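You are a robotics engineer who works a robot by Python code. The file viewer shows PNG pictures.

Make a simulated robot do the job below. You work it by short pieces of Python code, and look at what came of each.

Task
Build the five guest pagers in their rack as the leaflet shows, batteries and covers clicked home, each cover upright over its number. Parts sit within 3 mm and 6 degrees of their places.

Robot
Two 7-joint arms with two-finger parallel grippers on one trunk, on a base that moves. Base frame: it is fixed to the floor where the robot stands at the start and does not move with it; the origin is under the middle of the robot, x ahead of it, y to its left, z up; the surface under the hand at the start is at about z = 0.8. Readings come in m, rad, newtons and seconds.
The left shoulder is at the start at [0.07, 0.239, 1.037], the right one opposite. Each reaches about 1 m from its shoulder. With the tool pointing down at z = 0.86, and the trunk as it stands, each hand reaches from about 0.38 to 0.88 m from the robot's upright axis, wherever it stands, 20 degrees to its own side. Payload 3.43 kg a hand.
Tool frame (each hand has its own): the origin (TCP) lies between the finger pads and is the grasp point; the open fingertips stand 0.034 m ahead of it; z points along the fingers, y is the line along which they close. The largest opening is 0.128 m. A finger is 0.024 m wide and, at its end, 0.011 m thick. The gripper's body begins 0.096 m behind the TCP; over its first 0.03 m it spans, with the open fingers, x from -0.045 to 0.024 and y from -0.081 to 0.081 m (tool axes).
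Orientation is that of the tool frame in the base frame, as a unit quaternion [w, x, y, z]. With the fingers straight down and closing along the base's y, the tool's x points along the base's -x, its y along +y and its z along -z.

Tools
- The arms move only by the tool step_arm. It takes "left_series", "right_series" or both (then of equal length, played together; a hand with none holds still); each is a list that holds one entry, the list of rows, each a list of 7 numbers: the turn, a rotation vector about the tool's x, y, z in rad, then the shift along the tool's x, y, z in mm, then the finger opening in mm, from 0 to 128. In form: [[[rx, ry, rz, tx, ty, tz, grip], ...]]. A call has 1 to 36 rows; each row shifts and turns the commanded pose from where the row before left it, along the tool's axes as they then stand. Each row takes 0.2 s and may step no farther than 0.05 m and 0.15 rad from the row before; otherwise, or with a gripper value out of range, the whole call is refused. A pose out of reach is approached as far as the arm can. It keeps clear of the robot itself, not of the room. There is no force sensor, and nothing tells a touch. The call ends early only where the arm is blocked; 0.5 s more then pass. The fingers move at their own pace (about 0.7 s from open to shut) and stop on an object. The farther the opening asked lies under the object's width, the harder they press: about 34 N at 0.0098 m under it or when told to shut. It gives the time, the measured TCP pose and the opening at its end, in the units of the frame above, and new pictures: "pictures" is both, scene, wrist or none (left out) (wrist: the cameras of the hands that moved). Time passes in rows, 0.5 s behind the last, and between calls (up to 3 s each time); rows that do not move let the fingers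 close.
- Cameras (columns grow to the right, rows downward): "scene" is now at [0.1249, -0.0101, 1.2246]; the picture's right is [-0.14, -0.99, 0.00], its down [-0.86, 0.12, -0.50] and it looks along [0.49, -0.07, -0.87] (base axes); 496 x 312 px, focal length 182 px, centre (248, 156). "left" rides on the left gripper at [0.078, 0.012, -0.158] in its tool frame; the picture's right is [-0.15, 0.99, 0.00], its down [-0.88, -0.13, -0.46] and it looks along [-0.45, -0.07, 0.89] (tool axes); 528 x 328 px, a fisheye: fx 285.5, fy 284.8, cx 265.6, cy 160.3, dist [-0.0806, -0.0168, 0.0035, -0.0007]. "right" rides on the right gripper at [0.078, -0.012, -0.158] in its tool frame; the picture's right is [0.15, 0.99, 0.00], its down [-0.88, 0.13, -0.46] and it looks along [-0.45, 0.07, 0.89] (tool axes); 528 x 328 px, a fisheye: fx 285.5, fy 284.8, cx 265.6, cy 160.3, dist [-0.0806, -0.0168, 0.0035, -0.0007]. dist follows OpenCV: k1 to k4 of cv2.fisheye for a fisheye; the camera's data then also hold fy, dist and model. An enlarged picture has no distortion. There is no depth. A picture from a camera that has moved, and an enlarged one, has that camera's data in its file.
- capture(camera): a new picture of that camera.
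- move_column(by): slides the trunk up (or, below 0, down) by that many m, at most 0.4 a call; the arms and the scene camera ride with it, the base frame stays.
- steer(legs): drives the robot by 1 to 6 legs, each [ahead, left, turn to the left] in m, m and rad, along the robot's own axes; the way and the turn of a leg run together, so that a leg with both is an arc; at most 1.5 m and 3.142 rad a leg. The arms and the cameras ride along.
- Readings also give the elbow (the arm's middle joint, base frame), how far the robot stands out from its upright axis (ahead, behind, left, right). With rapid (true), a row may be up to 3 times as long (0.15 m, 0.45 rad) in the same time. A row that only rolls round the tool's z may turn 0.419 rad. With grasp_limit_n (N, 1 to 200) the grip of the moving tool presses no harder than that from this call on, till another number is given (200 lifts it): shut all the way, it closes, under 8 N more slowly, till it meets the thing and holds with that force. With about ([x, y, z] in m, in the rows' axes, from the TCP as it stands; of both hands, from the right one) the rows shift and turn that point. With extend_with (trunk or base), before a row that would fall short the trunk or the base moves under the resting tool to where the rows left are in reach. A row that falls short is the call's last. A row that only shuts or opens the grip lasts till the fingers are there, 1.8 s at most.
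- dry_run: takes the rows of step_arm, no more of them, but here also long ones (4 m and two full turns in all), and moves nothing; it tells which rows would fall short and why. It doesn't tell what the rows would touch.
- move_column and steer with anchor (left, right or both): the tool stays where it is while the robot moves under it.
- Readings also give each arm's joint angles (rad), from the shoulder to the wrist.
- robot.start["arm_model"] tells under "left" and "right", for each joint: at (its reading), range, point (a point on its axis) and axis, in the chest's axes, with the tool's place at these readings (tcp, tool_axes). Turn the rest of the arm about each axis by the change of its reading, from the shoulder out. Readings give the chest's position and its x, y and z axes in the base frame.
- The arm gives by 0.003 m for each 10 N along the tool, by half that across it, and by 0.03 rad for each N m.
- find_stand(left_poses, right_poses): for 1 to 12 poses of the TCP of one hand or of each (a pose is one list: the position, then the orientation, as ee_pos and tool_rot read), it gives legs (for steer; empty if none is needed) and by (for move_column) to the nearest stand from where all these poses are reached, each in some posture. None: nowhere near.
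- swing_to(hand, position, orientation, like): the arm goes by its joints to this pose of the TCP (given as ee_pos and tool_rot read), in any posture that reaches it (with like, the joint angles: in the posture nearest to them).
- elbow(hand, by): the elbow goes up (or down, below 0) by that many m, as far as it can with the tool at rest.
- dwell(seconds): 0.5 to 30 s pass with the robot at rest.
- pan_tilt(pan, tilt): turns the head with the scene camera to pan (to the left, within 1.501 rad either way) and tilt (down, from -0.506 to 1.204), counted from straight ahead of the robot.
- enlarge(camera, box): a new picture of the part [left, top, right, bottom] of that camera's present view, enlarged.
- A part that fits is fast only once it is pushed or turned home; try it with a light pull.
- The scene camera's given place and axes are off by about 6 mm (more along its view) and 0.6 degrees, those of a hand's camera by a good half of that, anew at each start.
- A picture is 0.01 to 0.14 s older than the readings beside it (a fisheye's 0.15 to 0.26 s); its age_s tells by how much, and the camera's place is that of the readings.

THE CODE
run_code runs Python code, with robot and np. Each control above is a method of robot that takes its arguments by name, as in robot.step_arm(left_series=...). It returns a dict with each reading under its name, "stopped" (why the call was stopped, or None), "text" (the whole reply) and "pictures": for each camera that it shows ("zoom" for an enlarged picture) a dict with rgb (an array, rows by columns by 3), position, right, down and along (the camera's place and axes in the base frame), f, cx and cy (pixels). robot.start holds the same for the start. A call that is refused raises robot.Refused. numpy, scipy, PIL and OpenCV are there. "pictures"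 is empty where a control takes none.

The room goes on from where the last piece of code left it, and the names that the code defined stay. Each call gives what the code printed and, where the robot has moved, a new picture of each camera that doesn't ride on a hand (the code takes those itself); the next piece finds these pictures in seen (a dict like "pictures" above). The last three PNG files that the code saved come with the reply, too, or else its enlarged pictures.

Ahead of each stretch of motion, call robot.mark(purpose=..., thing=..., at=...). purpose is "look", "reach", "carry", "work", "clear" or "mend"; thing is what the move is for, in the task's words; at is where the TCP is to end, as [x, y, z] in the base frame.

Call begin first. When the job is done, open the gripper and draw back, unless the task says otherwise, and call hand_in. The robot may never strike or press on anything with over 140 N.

Request:
begin()

```text
The code runs in /workdir/runs/start0.
t: 0.0
left_ee_pos: [0.7303, 0.0707, 1.0586]
left_tool_rot: [-0.001, 0.0, 1.0, 0.0]
left_grip_width: 0.128
left_joint angles: [1.874, 0.127, -1.363, 0.841, -1.503, 1.95, -2.382]
left_elbow: [0.4788, 0.2632, 1.172]
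right_ee_pos: [0.5202, -0.0557, 1.0593]
right_tool_rot: [-0.001, 0.0, 1.0, 0.0]
right_grip_width: 0.128
right_joint angles: [1.805, 0.339, -1.148, 1.745, -1.243, 2.009, -1.616]
right_elbow: [0.4707, -0.3542, 1.1461]
trunk travel left (down, up): [-0.517, 0.423]
robot x, y, heading: [-0.0026, -0.0023, -0.006]
stands out: [0.789, 0.299, 0.344, 0.43]
chest position: [0.0045, -0.0004, 1.0361]
chest axes: [[1.0, 0.0, -0.0049], [0.0, 1.0, 0.0002], [0.0049, -0.0002, 1.0]]
head pan, tilt: [-0.141, 1.045]
at 0 s; pictures: scene
```

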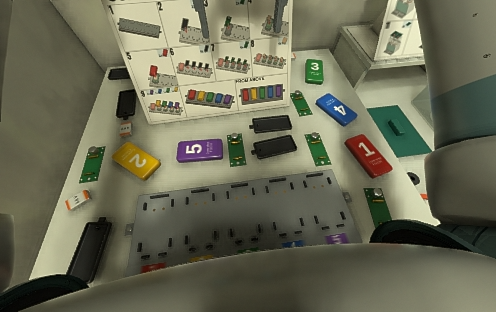

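```python
from PIL import Image
import json
print(robot.start.keys())
print(robot.start['arm_model'])
p=robot.start['pictures']['scene']
print({k:v for k,v in p.items() if k!='rgb'})
def save(p,name,scale=1):
    im=Image.fromarray(p['rgb'])
    if scale!=1: im=im.resize((int(im.width*scale),int(im.height*scale)),Image.LANCZOS)
    im.save(name)
r=robot.enlarge(camera='scene',box=[100,0,300,125])
z=r['pictures']['zoom']
print({k:v for k,v in z.items() if k!='rgb'}, z['rgb'].shape)
save(z,'leaf.png')
l=robot.capture(camera='left')['pictures']['left']; save(l,'l.png',2)
rr=robot.capture(camera='right')['pictures']['right']; save(rr,'r.png',2)
```

```text
dict_keys(['stopped', 'text', 't', 'left_ee_pos', 'left_tool_rot', 'left_grip_width', 'left_joint angles', 'left_elbow', 'right_ee_pos', 'right_tool_rot', 'right_grip_width', 'right_joint angles', 'right_elbow', 'trunk travel left (down, up)', 'robot x, y, heading', 'stands out', 'chest position', 'chest axes', 'head pan, tilt', 'pictures', 'arm_model'])
{'left': {'at': [1.87536, 0.12671, -1.3631, 0.8409, -1.50203, 1.94988, -2.38255], 'range': [[-1.15192, 2.96706], [-0.40143, 2.56563], [-2.56563, 2.56563], [0.03491, 2.51327], [-2.86234, 2.86234], [-2.00713, 2.00713], [-3.00197, 3.00197]], 'point': [[0.0649, 0.1635, 0.0006], [0.0649, 0.2397, 0.0006], [0.1864, 0.2559, 0.0394], [0.4715, 0.2621, 0.1377], [0.5656, 0.2175, 0.1804], [0.7192, 0.0712, 0.2665], [0.7196, 0.0712, 0.2115]], 'axis': [[0.0, -1.0, 0.0002], [-0.3045, 0.0002, 0.9525], [-0.9449, -0.1264, -0.302], [0.3228, -0.2048, -0.9241], [-0.671, 0.6391, -0.376], [0.6881, 0.7256, 0.0052], [-0.0083, 0.0007, 1.0]], 'slides': [False, False, False, False, False, False, False], 'tcp': [0.7211, 0.071, 0.0305], 'tool_axes': [[-1.0, 0.0, -0.0083], [0.0, 1.0, -0.0007], [0.0083, -0.0007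, -1.0]]}, 'right': {'at': [1.80397, 0.33947, -1.14773, 1.74481, -1.24198, 2.00957, -1.61548], 'range': [[-1.15192, 2.96706], [-0.40143, 2.56563], [-2.56563, 2.56563], [0.03491, 2.51327], [-2.86234, 2.86234], [-2.00713, 2.00713], [-3.00197, 3.00197]], 'point': [[0.0649, -0.1631, 0.0007], [0.0649, -0.2392, 0.0007], [0.1827, -0.282, 0.0293], [0.464, -0.3538, 0.1114], [0.4985, -0.2622, 0.1669], [0.5069, -0.0551, 0.2642], [0.5074, -0.0551, 0.2092]], 'axis': [[0.0, -1.0, 0.0002], [0.2358, -0.0002, -0.9718], [0.9164, -0.3329, 0.2224], [-0.3478, -0.387, 0.854], [0.0366, 0.9045, 0.4248], [-0.999, 0.0445, -0.0087], [0.0086, -0.0003, -1.0]], 'slides': [False, False, False, False, False, False, False], 'tcp': [0.5089, -0.0552, 0.0282], 'tool_axes': [[-1.0, -0.0002, -0.0086], [-0.0002, 1.0, -0.0003], [0.0086, -0.0003, -1.0]]}}
{'position': array([ 0.1249, -0.0101,  1.2246]), 'right': array([-1.413e-01, -9.900e-01,  5.000e-04]), 'down': array([-0.859 ,  0.1224, -0.4972]), 'along': array([ 0.4921, -0.0707, -0.8677]), 'f': 182.1, 'cx': 248.0, 'cy': 156.0, 'age_s': 0.032}
{'position': array([ 0.1249, -0.0101,  1.2246]), 'right': array([-1.413e-01, -9.900e-01,  5.000e-04]), 'down': array([-0.859 ,  0.1224, -0.4972]), 'along': array([ 0.4921, -0.0707, -0.8677]), 'f': 451.6, 'cx': 367.0, 'cy': 386.9, 'age_s': 0.032} (312, 496, 3)
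at 0 s; pictures: leaf.png, l.png, r.png
```

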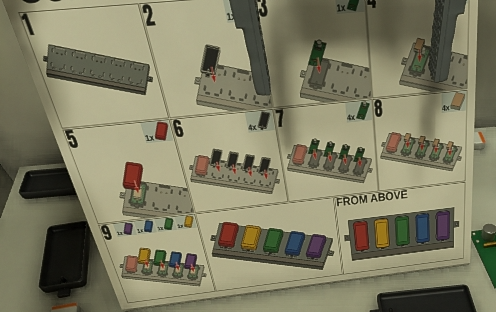

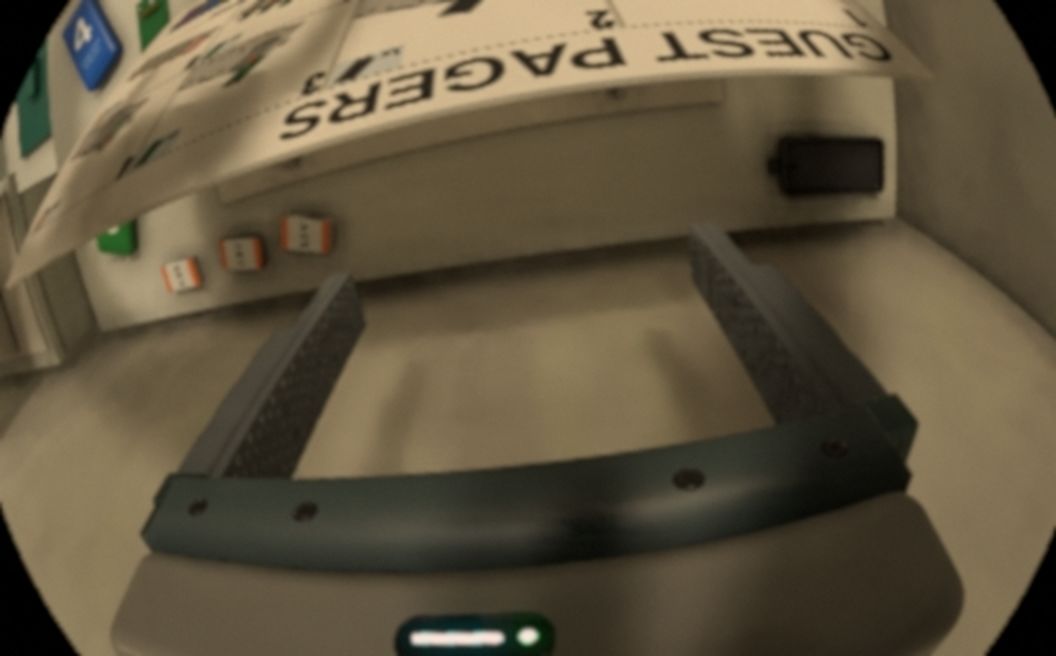

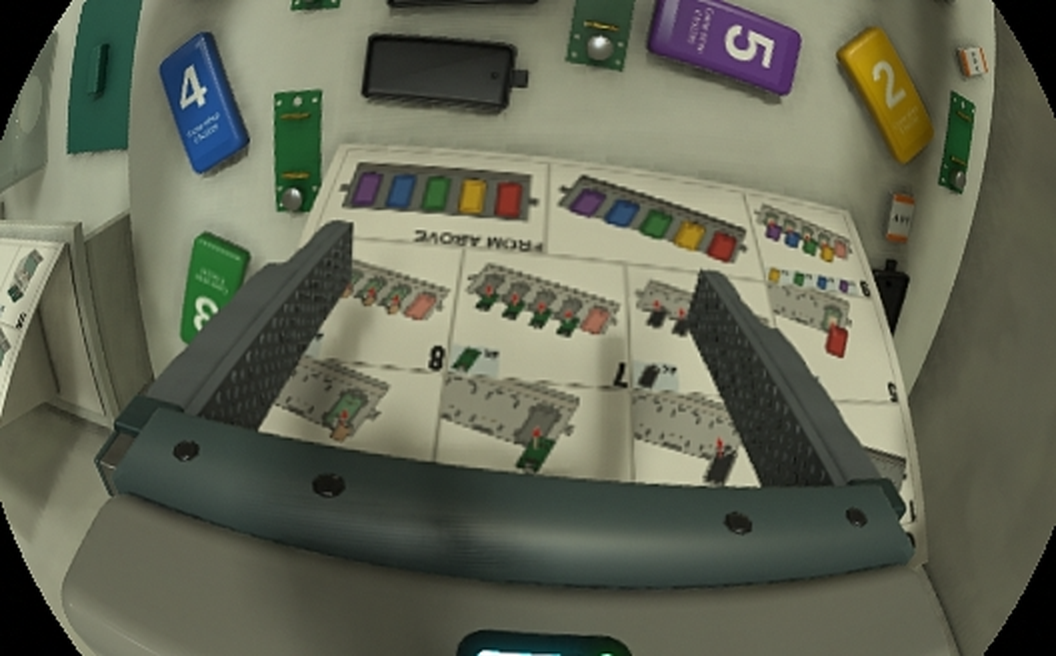

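```python
def zoom(cam,box,name=None,scale=2):
    z=robot.enlarge(camera=cam,box=box)['pictures']['zoom']
    if name: save(z,name,scale)
    return z
zoom('scene',[105,0,205,62],'a.png')
zoom('scene',[195,0,295,62],'b.png')
zoom('scene',[125,50,225,120],'c.png')
```

```text
at 0 s; pictures: a.png, b.png, c.png
```

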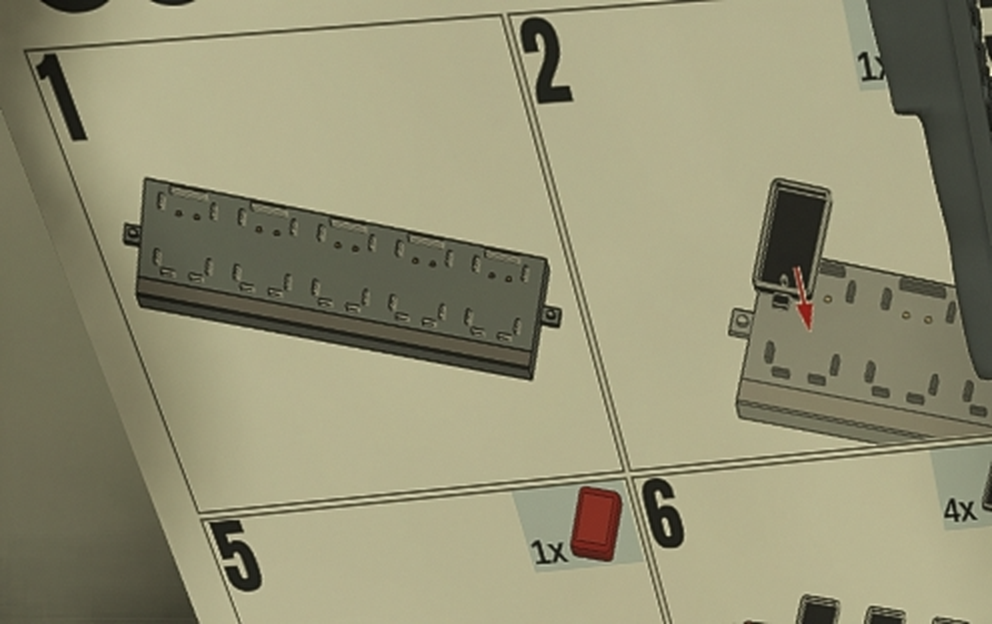

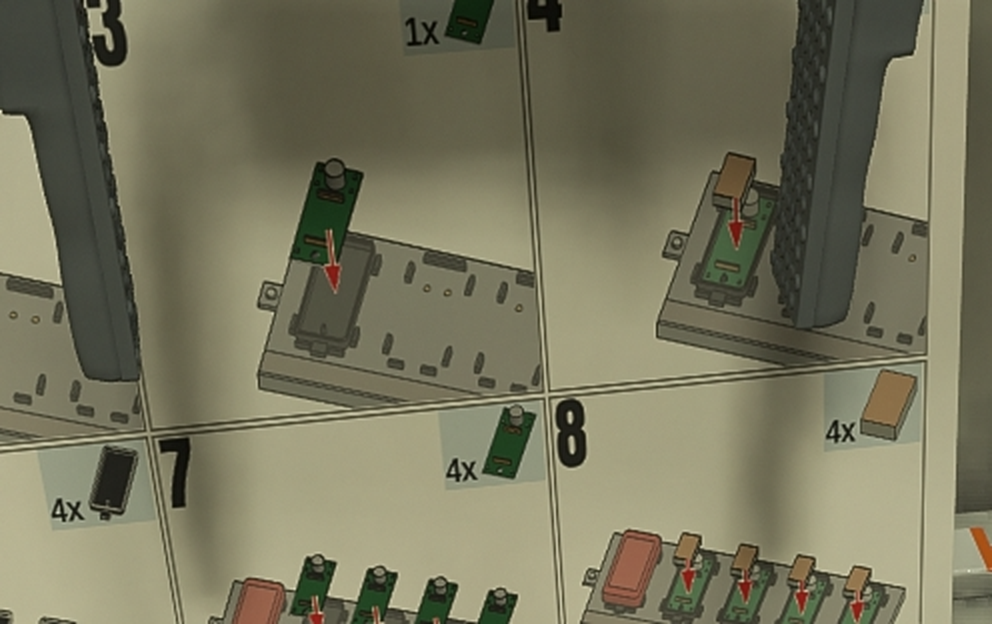

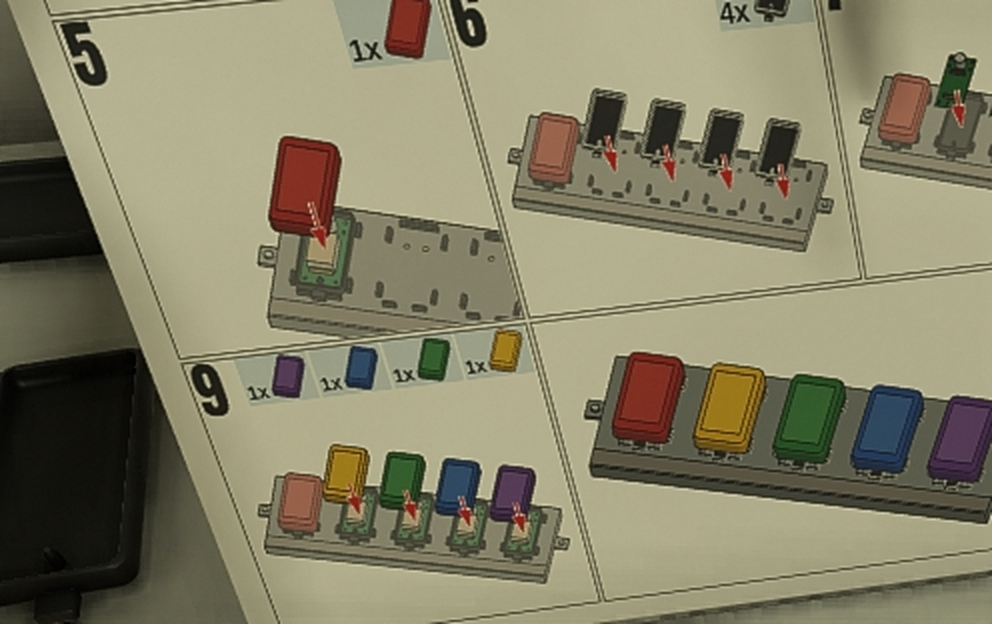

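```python
zoom('scene',[200,45,300,110],'a.png')
zoom('scene',[115,160,255,280],'b.png')
zoom('scene',[230,155,370,265],'c.png')
```

```text
at 0 s; pictures: a.png, b.png, c.png
```

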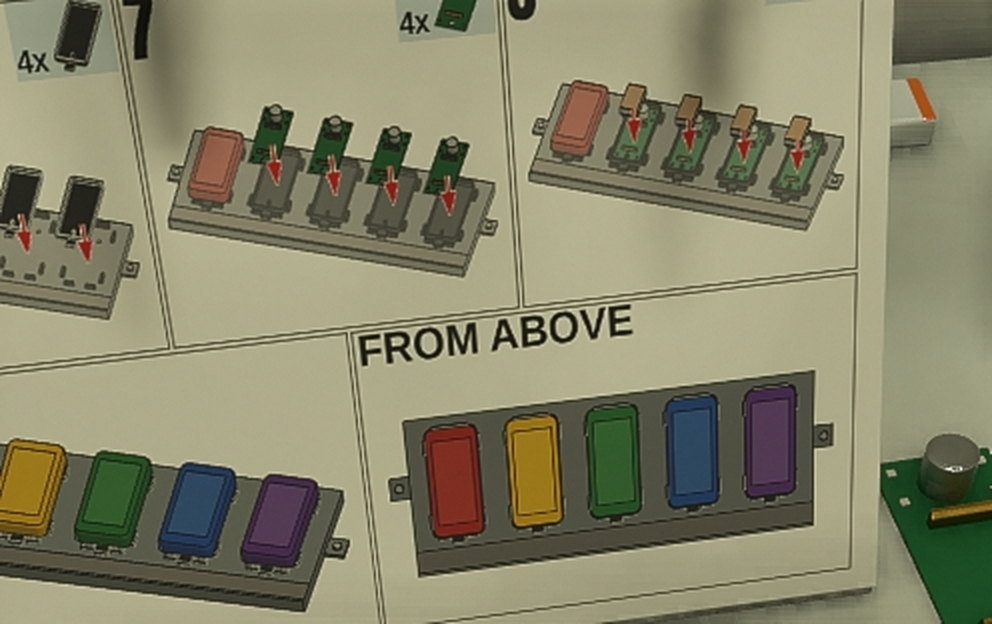

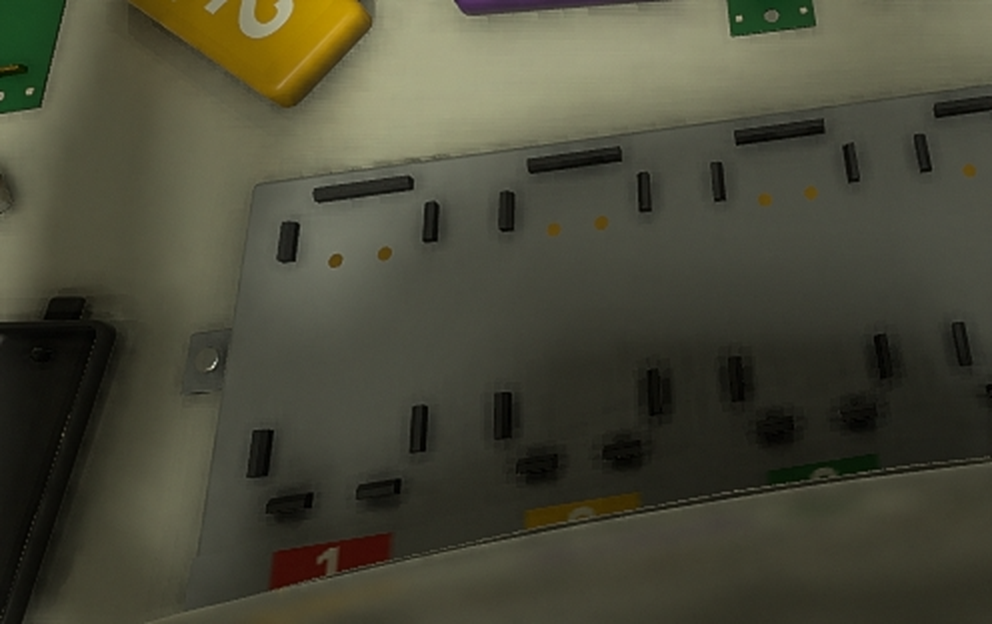

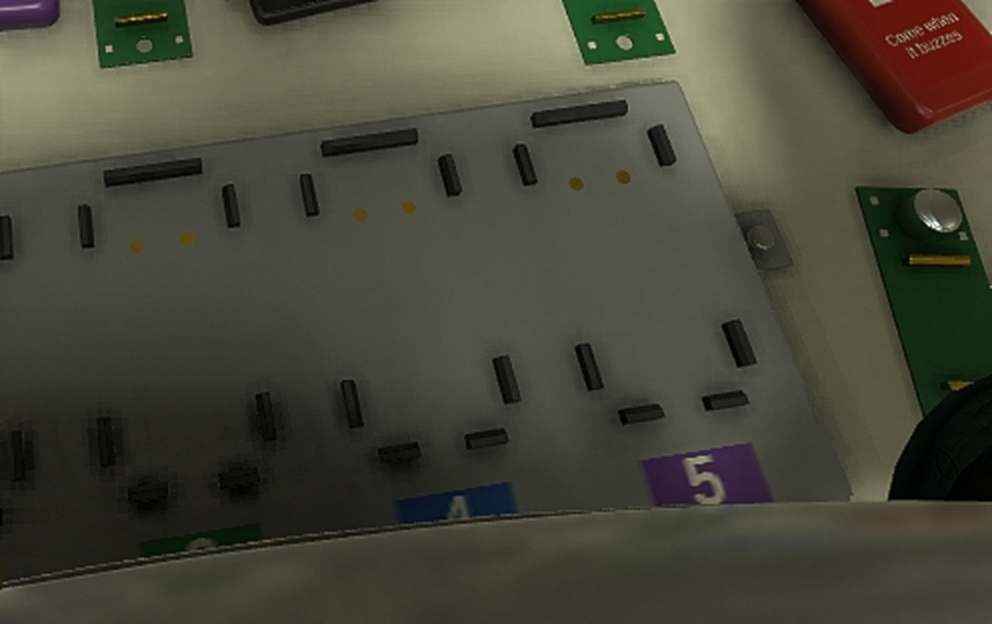

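```python
import cv2
from scipy.spatial.transform import Rotation as Rot
np.set_printoptions(precision=4,suppress=True,linewidth=150)
def ray(p,u,v):
    if p.get('model')=='fisheye' or ('dist' in p and p['dist'] is not None and np.any(np.array(p['dist'])!=0)):
        K=np.array([[p['f'],0,p['cx']],[0,p.get('fy',p['f']),p['cy']],[0,0,1.]])
        xy=cv2.fisheye.undistortPoints(np.array([[[u,v]]],float),K,np.array(p['dist'],float))[0,0]
        x,y=xy
    else:
        x=(u-p['cx'])/p['f']; y=(v-p['cy'])/p.get('fy',p['f'])
    d=np.array(p['along'])+x*np.array(p['right'])+y*np.array(p['down'])
    return np.array(p['position']),d/np.linalg.norm(d)
def hit(p,u,v,z):
    o,d=ray(p,u,v); return o+d*(z-o[2])/d[2]
print({k:v for k,v in l.items() if k!='rgb'})
S0=robot.start['pictures']['scene']
for n,(u,v) in dict(rackFL=(137,196),rackFR=(331,171),bay1=(155,235),bay5=(325,210),red=(368,156),yellow=(136,161),purple=(199,150),green=(314,71),blue=(336,109),shA=(271,124),shB=(274,147),shC=(90,248),shD=(126,103),shE=(120,73),pcb1=(92,164),pcb2=(236,150),pcb3=(317,149),pcb4=(301,103),pcb5=(378,207),bat1=(78,200),bat2=(126,129),leafL=(149,125),leafR=(290,105),tblFL=(108,68),tblFR=(330,49),tblNL=(30,280),tblNR=(436,225)).items():
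    print(n,hit(S0,u,v,0.8))
zoom('scene',[330,0,496,160],'a.png')
zoom('scene',[40,50,200,230],'b.png')
zoom('scene',[230,40,420,230],'c.png')
```

```text
{'position': array([0.6537, 0.0818, 1.2172]), 'right': array([ 0.1457,  0.9893, -0.0004]), 'down': array([ 0.8815, -0.1297,  0.4539]), 'along': array([ 0.4491, -0.0665, -0.891 ]), 'f': 285.5, 'cx': 265.6, 'cy': 160.3, 'fy': 284.8, 'dist': array([-0.0806, -0.0168,  0.0035, -0.0007]), 'model': 'fisheye', 'age_s': 0.204}
rackFL [0.2942 0.2331 0.8   ]
rackFR [ 0.2917 -0.2493  0.8   ]
bay1 [0.2    0.1811 0.8   ]
bay5 [ 0.1992 -0.1996  0.8   ]
red [ 0.3202 -0.3641  0.8   ]
yellow [0.3924 0.2507 0.8   ]
purple [0.4034 0.0855 0.8   ]
green [ 0.6874 -0.3353  0.8   ]
blue [ 0.4957 -0.3437  0.8   ]
shA [ 0.4651 -0.1283  0.8   ]
shB [ 0.384  -0.1199  0.8   ]
shC [0.1935 0.3124 0.8   ]
shD [0.6161 0.3168 0.8   ]
shE [0.7756 0.3668 0.8   ]
pcb1 [0.3994 0.3634 0.8   ]
pcb2 [ 0.3891 -0.0148  0.8   ]
pcb3 [ 0.3609 -0.2356  0.8   ]
pcb4 [ 0.5367 -0.2418  0.8   ]
pcb5 [ 0.1884 -0.3236  0.8   ]
bat1 [0.3038 0.3693 0.8   ]
bat2 [0.5066 0.297  0.8   ]
leafL [0.5125 0.232  0.8   ]
leafR [ 0.533  -0.2044  0.8   ]
tblFL [0.8119 0.4168 0.8   ]
tblFR [ 0.8136 -0.4444  0.8   ]
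tblNL [0.1518 0.4113 0.8   ]
tblNR [ 0.1332 -0.431   0.8   ]
at 0 s; pictures: a.png, b.png, c.png
```

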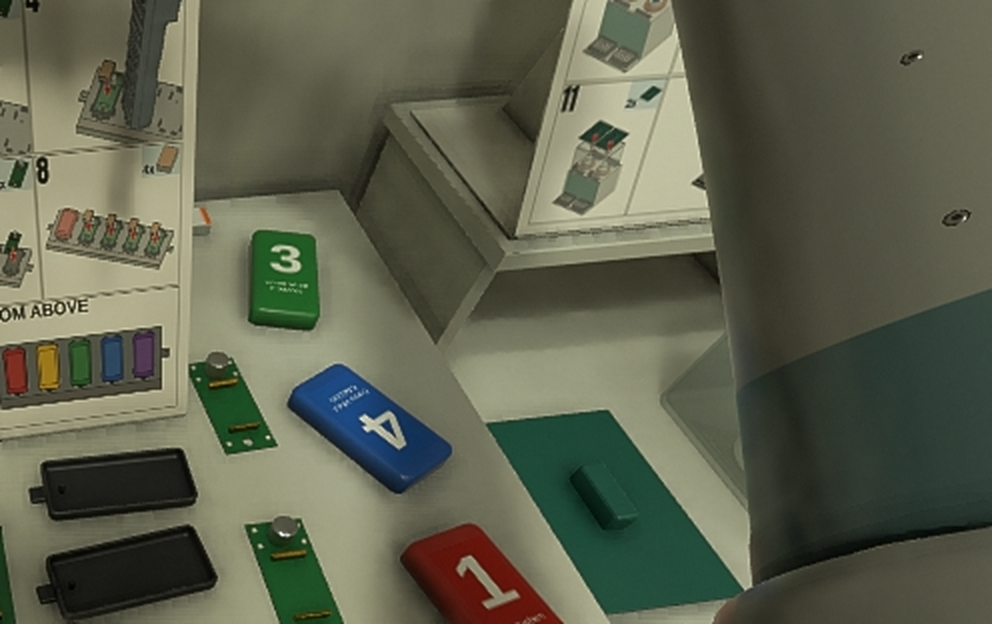

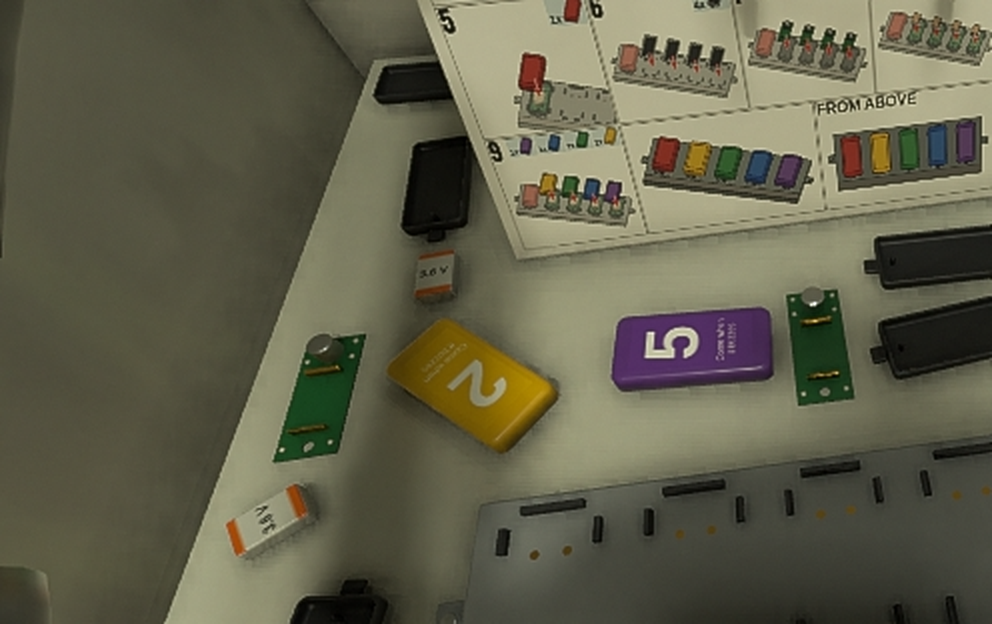

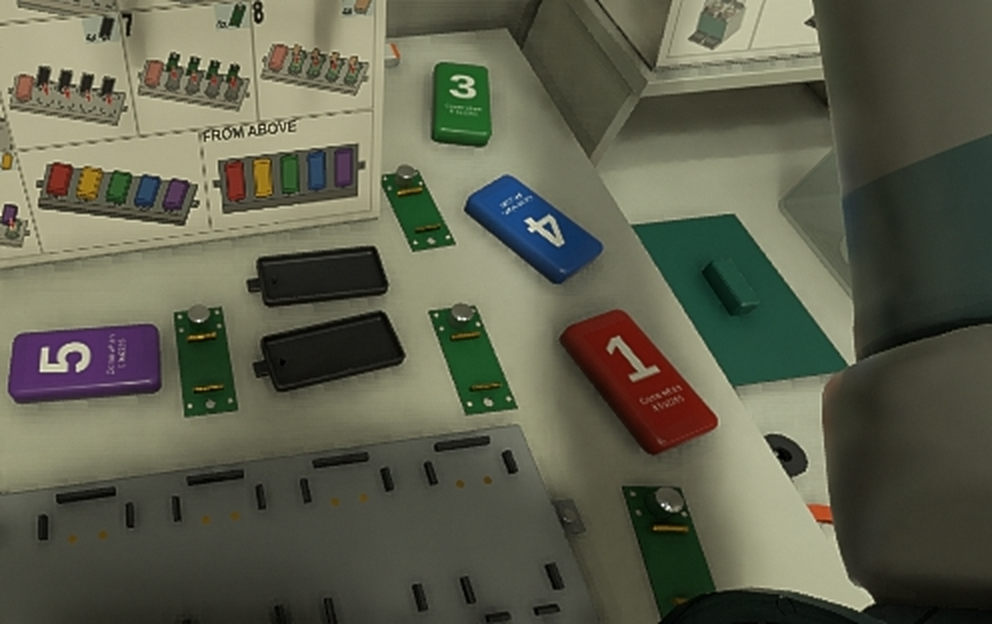

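```python
R0=rr; L0=l
z1=zoom('right',[70,0,270,124],'a.png')
z2=zoom('right',[260,0,500,150],'b.png')
z3=zoom('left',[20,50,260,200],'c.png')
for z in (z1,z2,z3): print({k:v for k,v in z.items() if k!='rgb'}, z['rgb'].shape)
```

```text
{'position': array([ 0.4415, -0.0681,  1.2177]), 'right': array([-0.1464,  0.9892, -0.0001]), 'down': array([0.8812, 0.1304, 0.4543]), 'along': array([ 0.4495,  0.0664, -0.8908]), 'f': 457.9, 'cx': 519.7, 'cy': 506.8, 'age_s': 0.195} (528, 528, 3)
{'position': array([ 0.4415, -0.0681,  1.2177]), 'right': array([-0.1464,  0.9892, -0.0001]), 'down': array([0.8812, 0.1304, 0.4543]), 'along': array([ 0.4495,  0.0664, -0.8908]), 'f': 243.6, 'cx': 5.4, 'cy': 522.3, 'age_s': 0.195} (528, 528, 3)
{'position': array([0.6537, 0.0818, 1.2172]), 'right': array([ 0.1457,  0.9893, -0.0004]), 'down': array([ 0.8815, -0.1297,  0.4539]), 'along': array([ 0.4491, -0.0665, -0.891 ]), 'f': 331.2, 'cx': 534.3, 'cy': 347.0, 'age_s': 0.204} (528, 528, 3)
at 0 s; pictures: a.png, b.png, c.png
```

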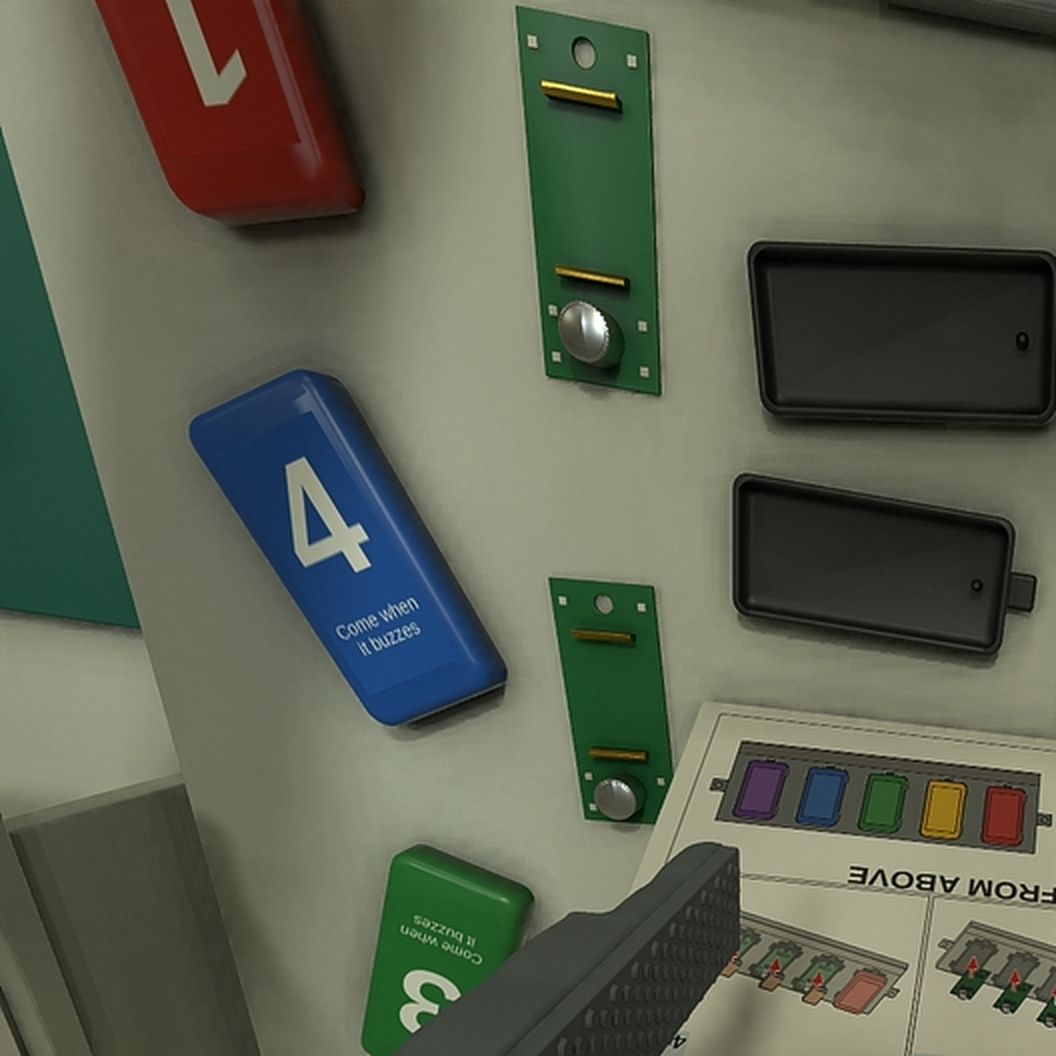

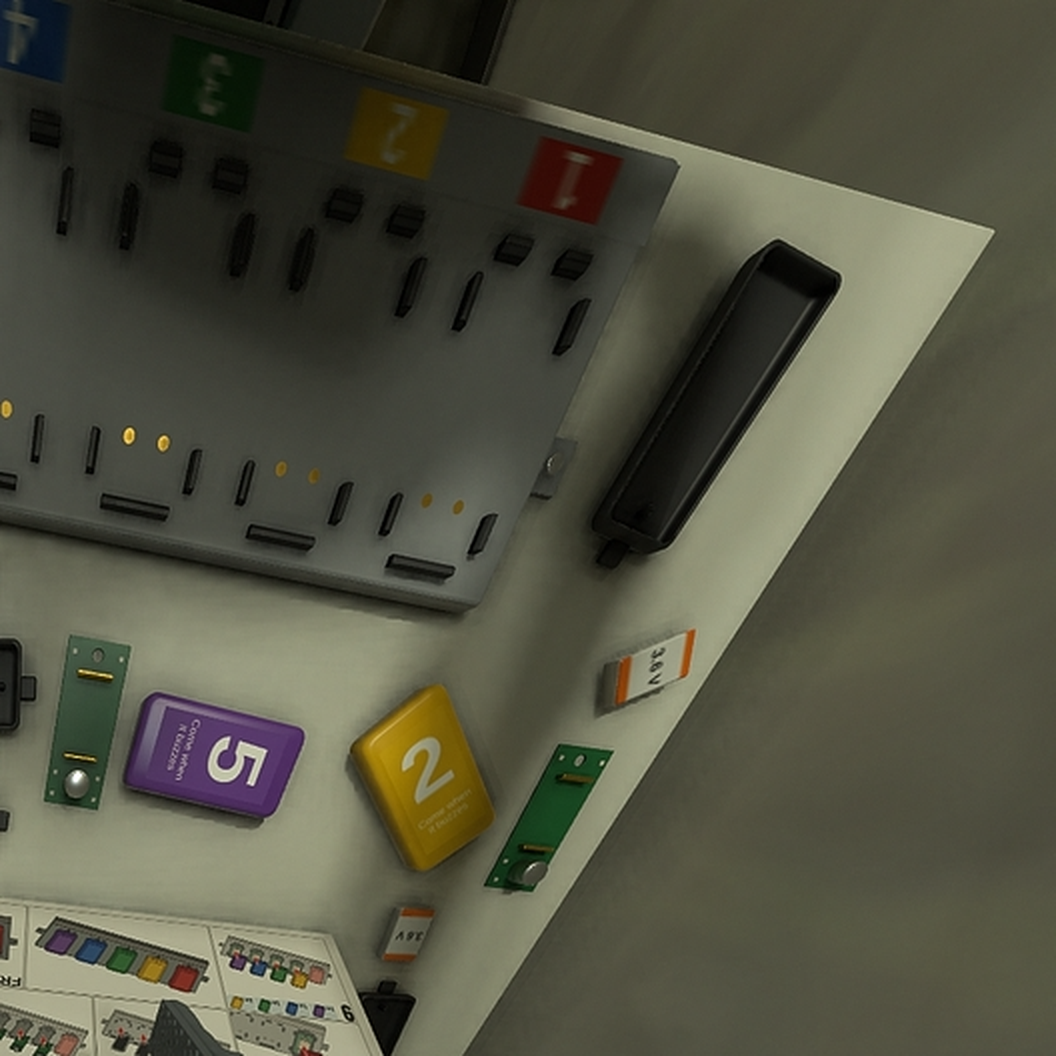

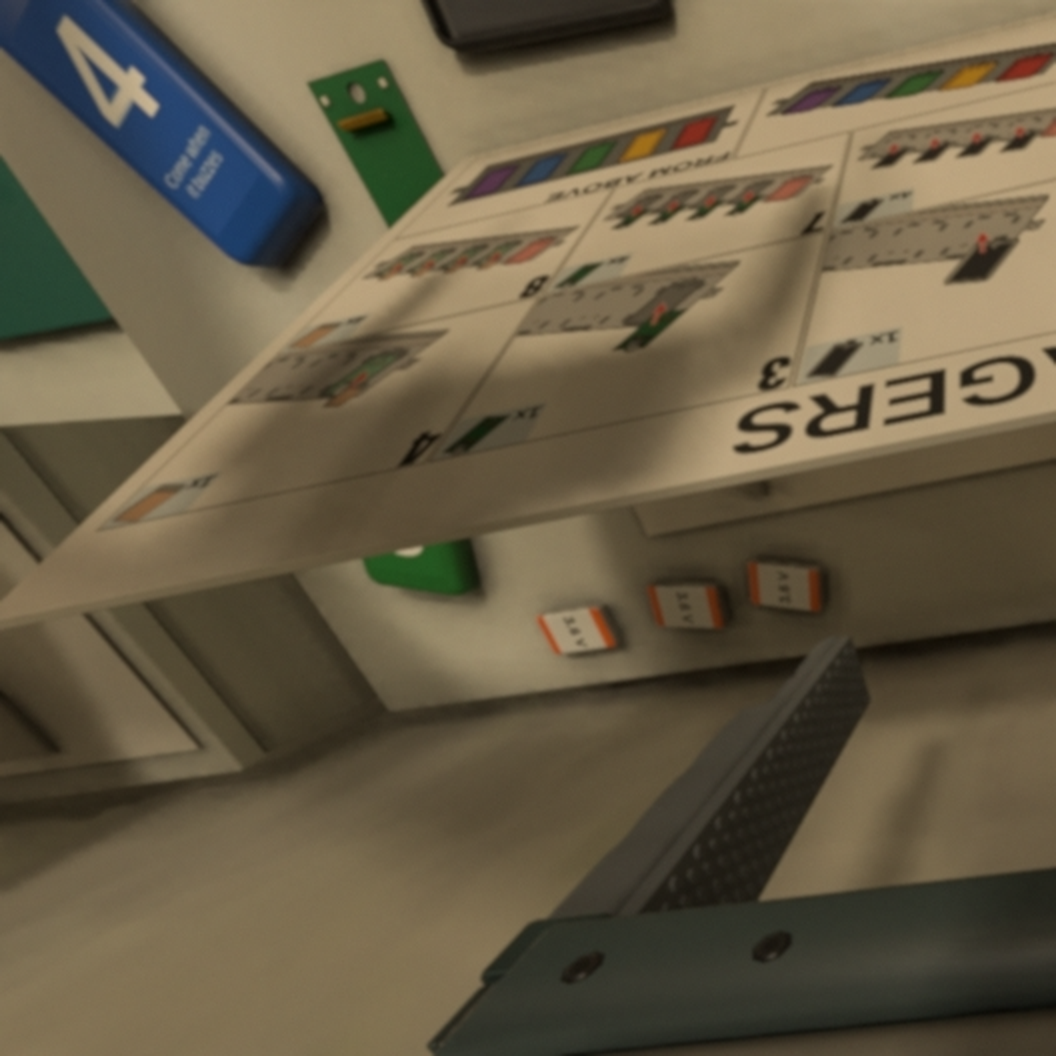

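```python
from PIL import ImageDraw
def isfish(p): return p.get('model')=='fisheye'
def proj(p,P):
    P=np.asarray(P,float); sh=P.shape[:-1]; Q=P.reshape(-1,3)-np.array(p['position'])
    x=Q@np.array(p['right']); y=Q@np.array(p['down']); z=Q@np.array(p['along'])
    if isfish(p):
        r=np.hypot(x,y); th=np.arctan2(r,z); k=p['dist']
        td=th*(1+k[0]*th**2+k[1]*th**4+k[2]*th**6+k[3]*th**8)
        s=np.where(r>1e-9,td/np.maximum(r,1e-9),0)
        u=p['f']*x*s+p['cx']; v=p['fy']*y*s+p['cy']
    else:
        z=np.where(z>1e-6,z,1e-6)
        u=p['f']*x/z+p['cx']; v=p.get('fy',p['f'])*y/z+p['cy']
    return np.stack([u,v],-1).reshape(sh+(2,))
def ortho(ps,xr,yr,z,res=0.001,grid=0.05,name=None,gain=1.0):
    # image up = +x, left = +y
    if isinstance(ps,dict): ps=[ps]
    xs=np.arange(xr[1],xr[0],-res); ys=np.arange(yr[1],yr[0],-res)
    X,Y=np.meshgrid(xs,ys,indexing='ij'); P=np.stack([X,Y,np.full_like(X,z)],-1)
    out=np.zeros(X.shape+(3,),np.uint8)
    for p in ps:
        uv=proj(p,P).astype(np.float32)
        im=cv2.remap(p['rgb'],uv[...,0]-PO,uv[...,1]-PO,cv2.INTER_CUBIC)
        h,w=p['rgb'].shape[:2]
        m=(uv[...,0]>1)&(uv[...,0]<w-1)&(uv[...,1]>1)&(uv[...,1]<h-1)
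        out[m]=im[m]
    if gain!=1: out=(255*(out/255.)**(1/gain)).astype(np.uint8)
    I=Image.fromarray(out)
    if grid:
        d=ImageDraw.Draw(I,'RGBA')
        for x in np.arange(np.ceil(xr[0]/grid)*grid,xr[1],grid):
            r_=(xr[1]-x)/res; d.line([(0,r_),(I.width,r_)],fill=(0,255,255,70)); d.text((2,r_),'%.3f'%x,fill=(255,255,0))
        for y in np.arange(np.ceil(yr[0]/grid)*grid,yr[1],grid):
            c=(yr[1]-y)/res; d.line([(c,0),(c,I.height)],fill=(0,255,255,70)); d.text((c+2,2),'%.3f'%y,fill=(255,255,0))
    if name: I.save(name)
    return I
PO=0.0
def tri(obs):
    A=np.zeros((3,3)); b=np.zeros(3); rs=[]
    for p,u,v in obs:
        o,d=ray(p,u,v); M=np.eye(3)-np.outer(d,d); A+=M; b+=M@o; rs.append((o,M))
    X=np.linalg.solve(A,b); return X,[round(1000*np.linalg.norm(M@(X-o)),1) for o,M in rs]
SZ=[]
for x0 in range(20,440,100):
    for y0 in range(40,290,62):
        SZ.append(zoom('scene',[x0,y0,min(496,x0+104),min(312,y0+66)]))
RZ=[]
for x0 in range(60,480,80):
    for y0 in range(0,160,70):
        RZ.append(zoom('right',[x0,y0,min(528,x0+90),y0+90]))
ortho([S0]+SZ,(0.05,0.9),(-0.5,0.5),0.8,0.001,name='a.png',gain=1.3)
ortho([R0,z2,z1]+RZ,(0.05,0.9),(-0.5,0.5),0.8,0.001,name='b.png',gain=1.3)
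ortho([L0,z3],(0.05,0.9),(-0.5,0.5),0.8,0.001,name='c.png',gain=1.3)
```

```text
at 0 s; pictures: a.png, b.png, c.png
```

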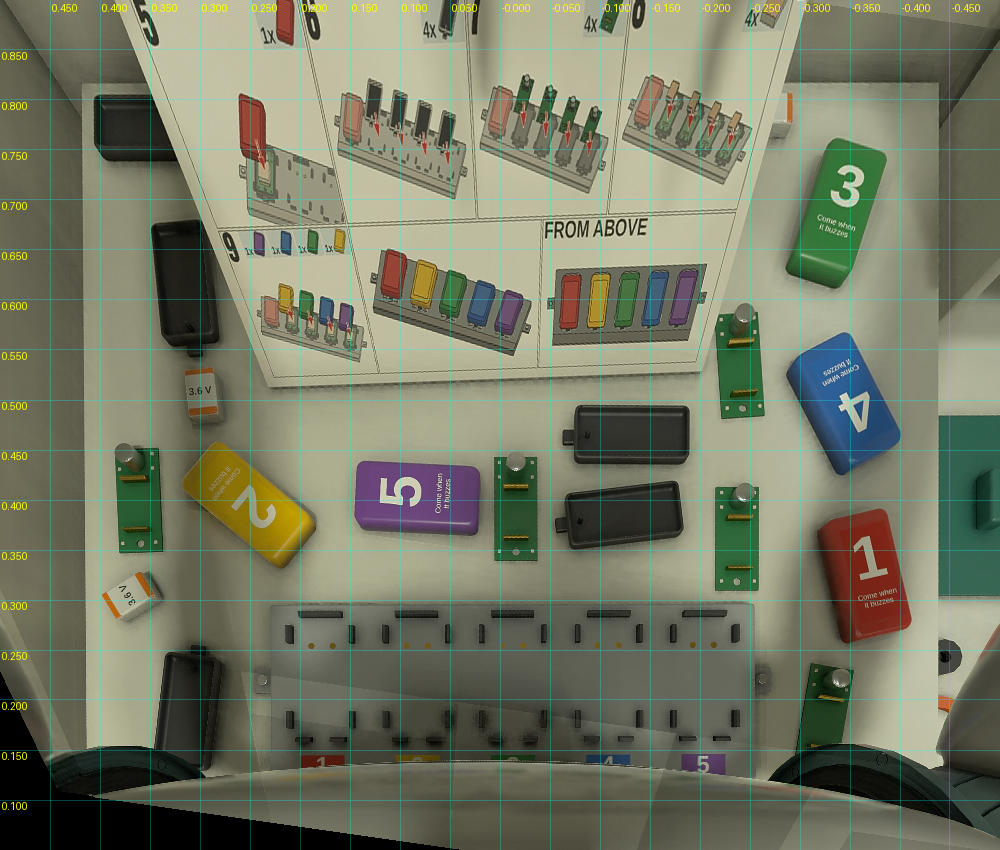

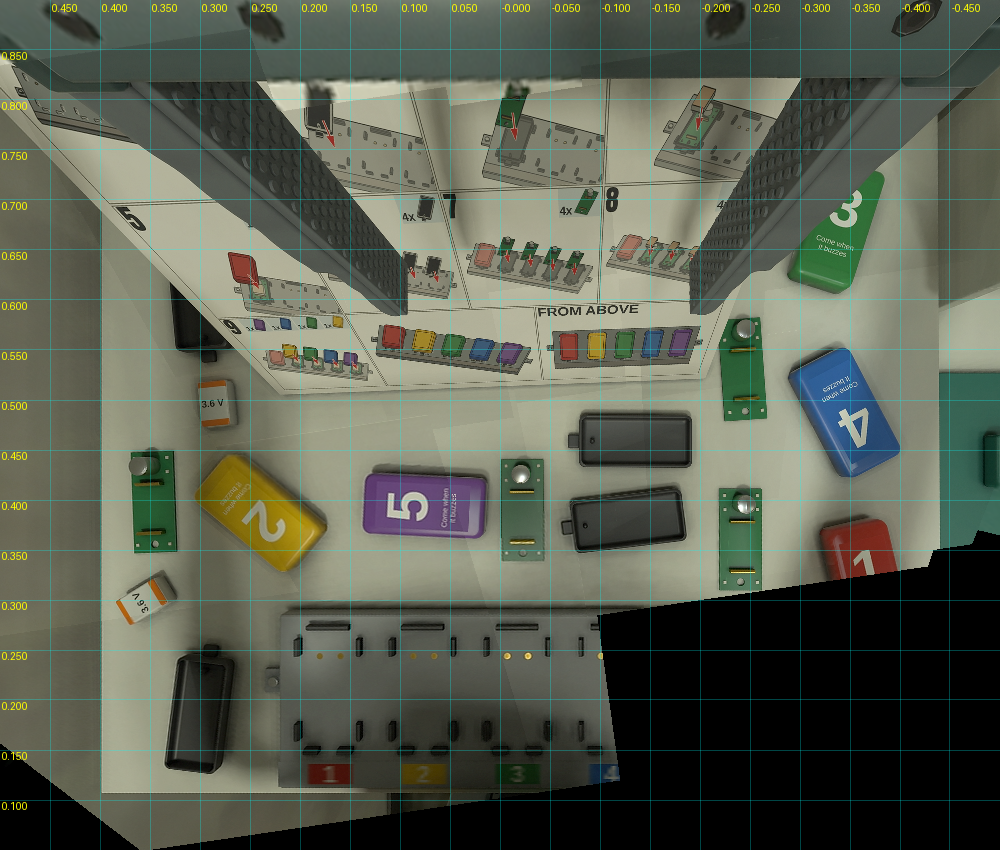

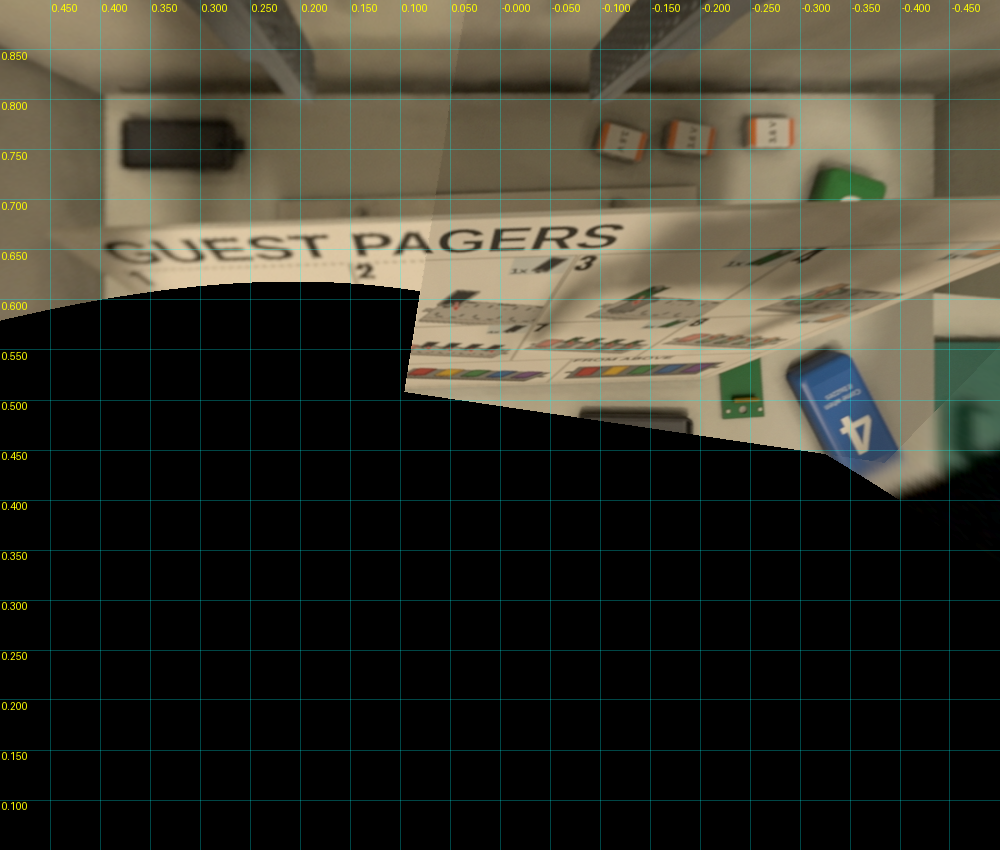

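```python
def on(p,x,y,z=0.8): # ortho point -> pixel of that camera
    uv=proj(p,np.array([x,y,z])); return (p,uv[0],uv[1])
def oxy(c,r): return 0.9-r*0.001,0.5-c*0.001
pairs={'pcb2hole':((516,552),(523,553)),'pcb1hole':((141,544),(155,544)),'pcb3hole':((737,582),(741,581)),'pcb4hole':((742,409),(745,411)),
'dot1':((311,646),(320,657)),'dot1b':((333,646),(340,657)),'lab1':((323,763),(329,774)),
'leafBL':((269,387),(281,393)),'leafBR':((700,372),(706,380)),'panelBot':((538,367),(543,376)),'panelT':((543,217),(535,307)),'p7/8':((609,214),(599,304)),'p9TL':((218,230),(220,319)),'p9TR':((348,225),(351,313))}
out={}
for n,(a,b) in pairs.items():
    X,e=tri([on(S0,*oxy(*a)),on(R0,*oxy(*b))]); out[n]=X; print(n,X,e)
P=np.array([out[k] for k in ['leafBL','leafBR','panelBot','panelT','p7/8','p9TL','p9TR']])
c=P.mean(0); n=np.linalg.svd(P-c)[2][-1]; print(c,n)
def hitpl(p,u,v,c,n):
    o,d=ray(p,u,v); return o+d*((c-o)@n)/(d@n)
print(hitpl(L0,465,37,c,n),hitpl(L0,2,146,c,n),hitpl(R0,464,282,c,n))
# top edge by known width
for zt in (1.0,1.02,1.04,1.06):
    a=hit(L0,465,37,zt); b=hit(L0,2,146,zt); print(zt,a,b,np.linalg.norm(a-b))
zoom('left',[330,0,528,200],'a.png')
zoom('left',[100,0,400,130],'b.png')
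zoom('right',[380,150,528,328],'c.png')
```

```text
pcb2hole [ 0.3474 -0.0195  0.7997] [np.float64(3.5), np.float64(3.5)]
pcb1hole [0.3552 0.3551 0.7968] [np.float64(5.0), np.float64(5.0)]
pcb3hole [ 0.3189 -0.2399  0.7981] [np.float64(1.7), np.float64(1.7)]
pcb4hole [ 0.4889 -0.2422  0.8027] [np.float64(1.5), np.float64(1.5)]
dot1 [0.2487 0.1778 0.8128] [np.float64(4.7), np.float64(4.7)]
dot1b [0.2489 0.1574 0.8129] [np.float64(3.9), np.float64(3.9)]
lab1 [0.136 0.167 0.814] [np.float64(3.5), np.float64(3.5)]
leafBL [0.5079 0.224  0.8018] [np.float64(5.2), np.float64(5.2)]
leafBR [ 0.5184 -0.199   0.8106] [np.float64(3.4), np.float64(3.4)]
panelBot [ 0.5226 -0.0405  0.8099] [np.float64(3.2), np.float64(3.2)]
panelT [ 0.5601 -0.0391  0.8926] [np.float64(3.3), np.float64(3.3)]
p7/8 [ 0.5618 -0.0896  0.8937] [np.float64(2.5), np.float64(2.5)]
p9TL [0.5543 0.2161 0.8857] [np.float64(5.8), np.float64(5.8)]
p9TR [0.5594 0.1123 0.8852] [np.float64(6.8), np.float64(6.8)]
[0.5406 0.0263 0.8542] [ 0.8835  0.0108 -0.4683]
[0.6575 0.2041 1.0787] [ 0.6705 -0.1397  1.0954] [0.6521 0.2184 1.0689]
1.0 [0.6596 0.2737 1.    ] [ 0.6836 -0.3131  1.    ] 0.5872984428122042
1.02 [0.6591 0.256  1.02  ] [ 0.6809 -0.2768  1.02  ] 0.5332193965127379
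1.04 [0.6585 0.2383 1.04  ] [ 0.6781 -0.2404  1.04  ] 0.4791403502132715
1.06 [0.658  0.2207 1.06  ] [ 0.6754 -0.204   1.06  ] 0.4250613039138052
at 0 s; pictures: a.png, b.png, c.png
```

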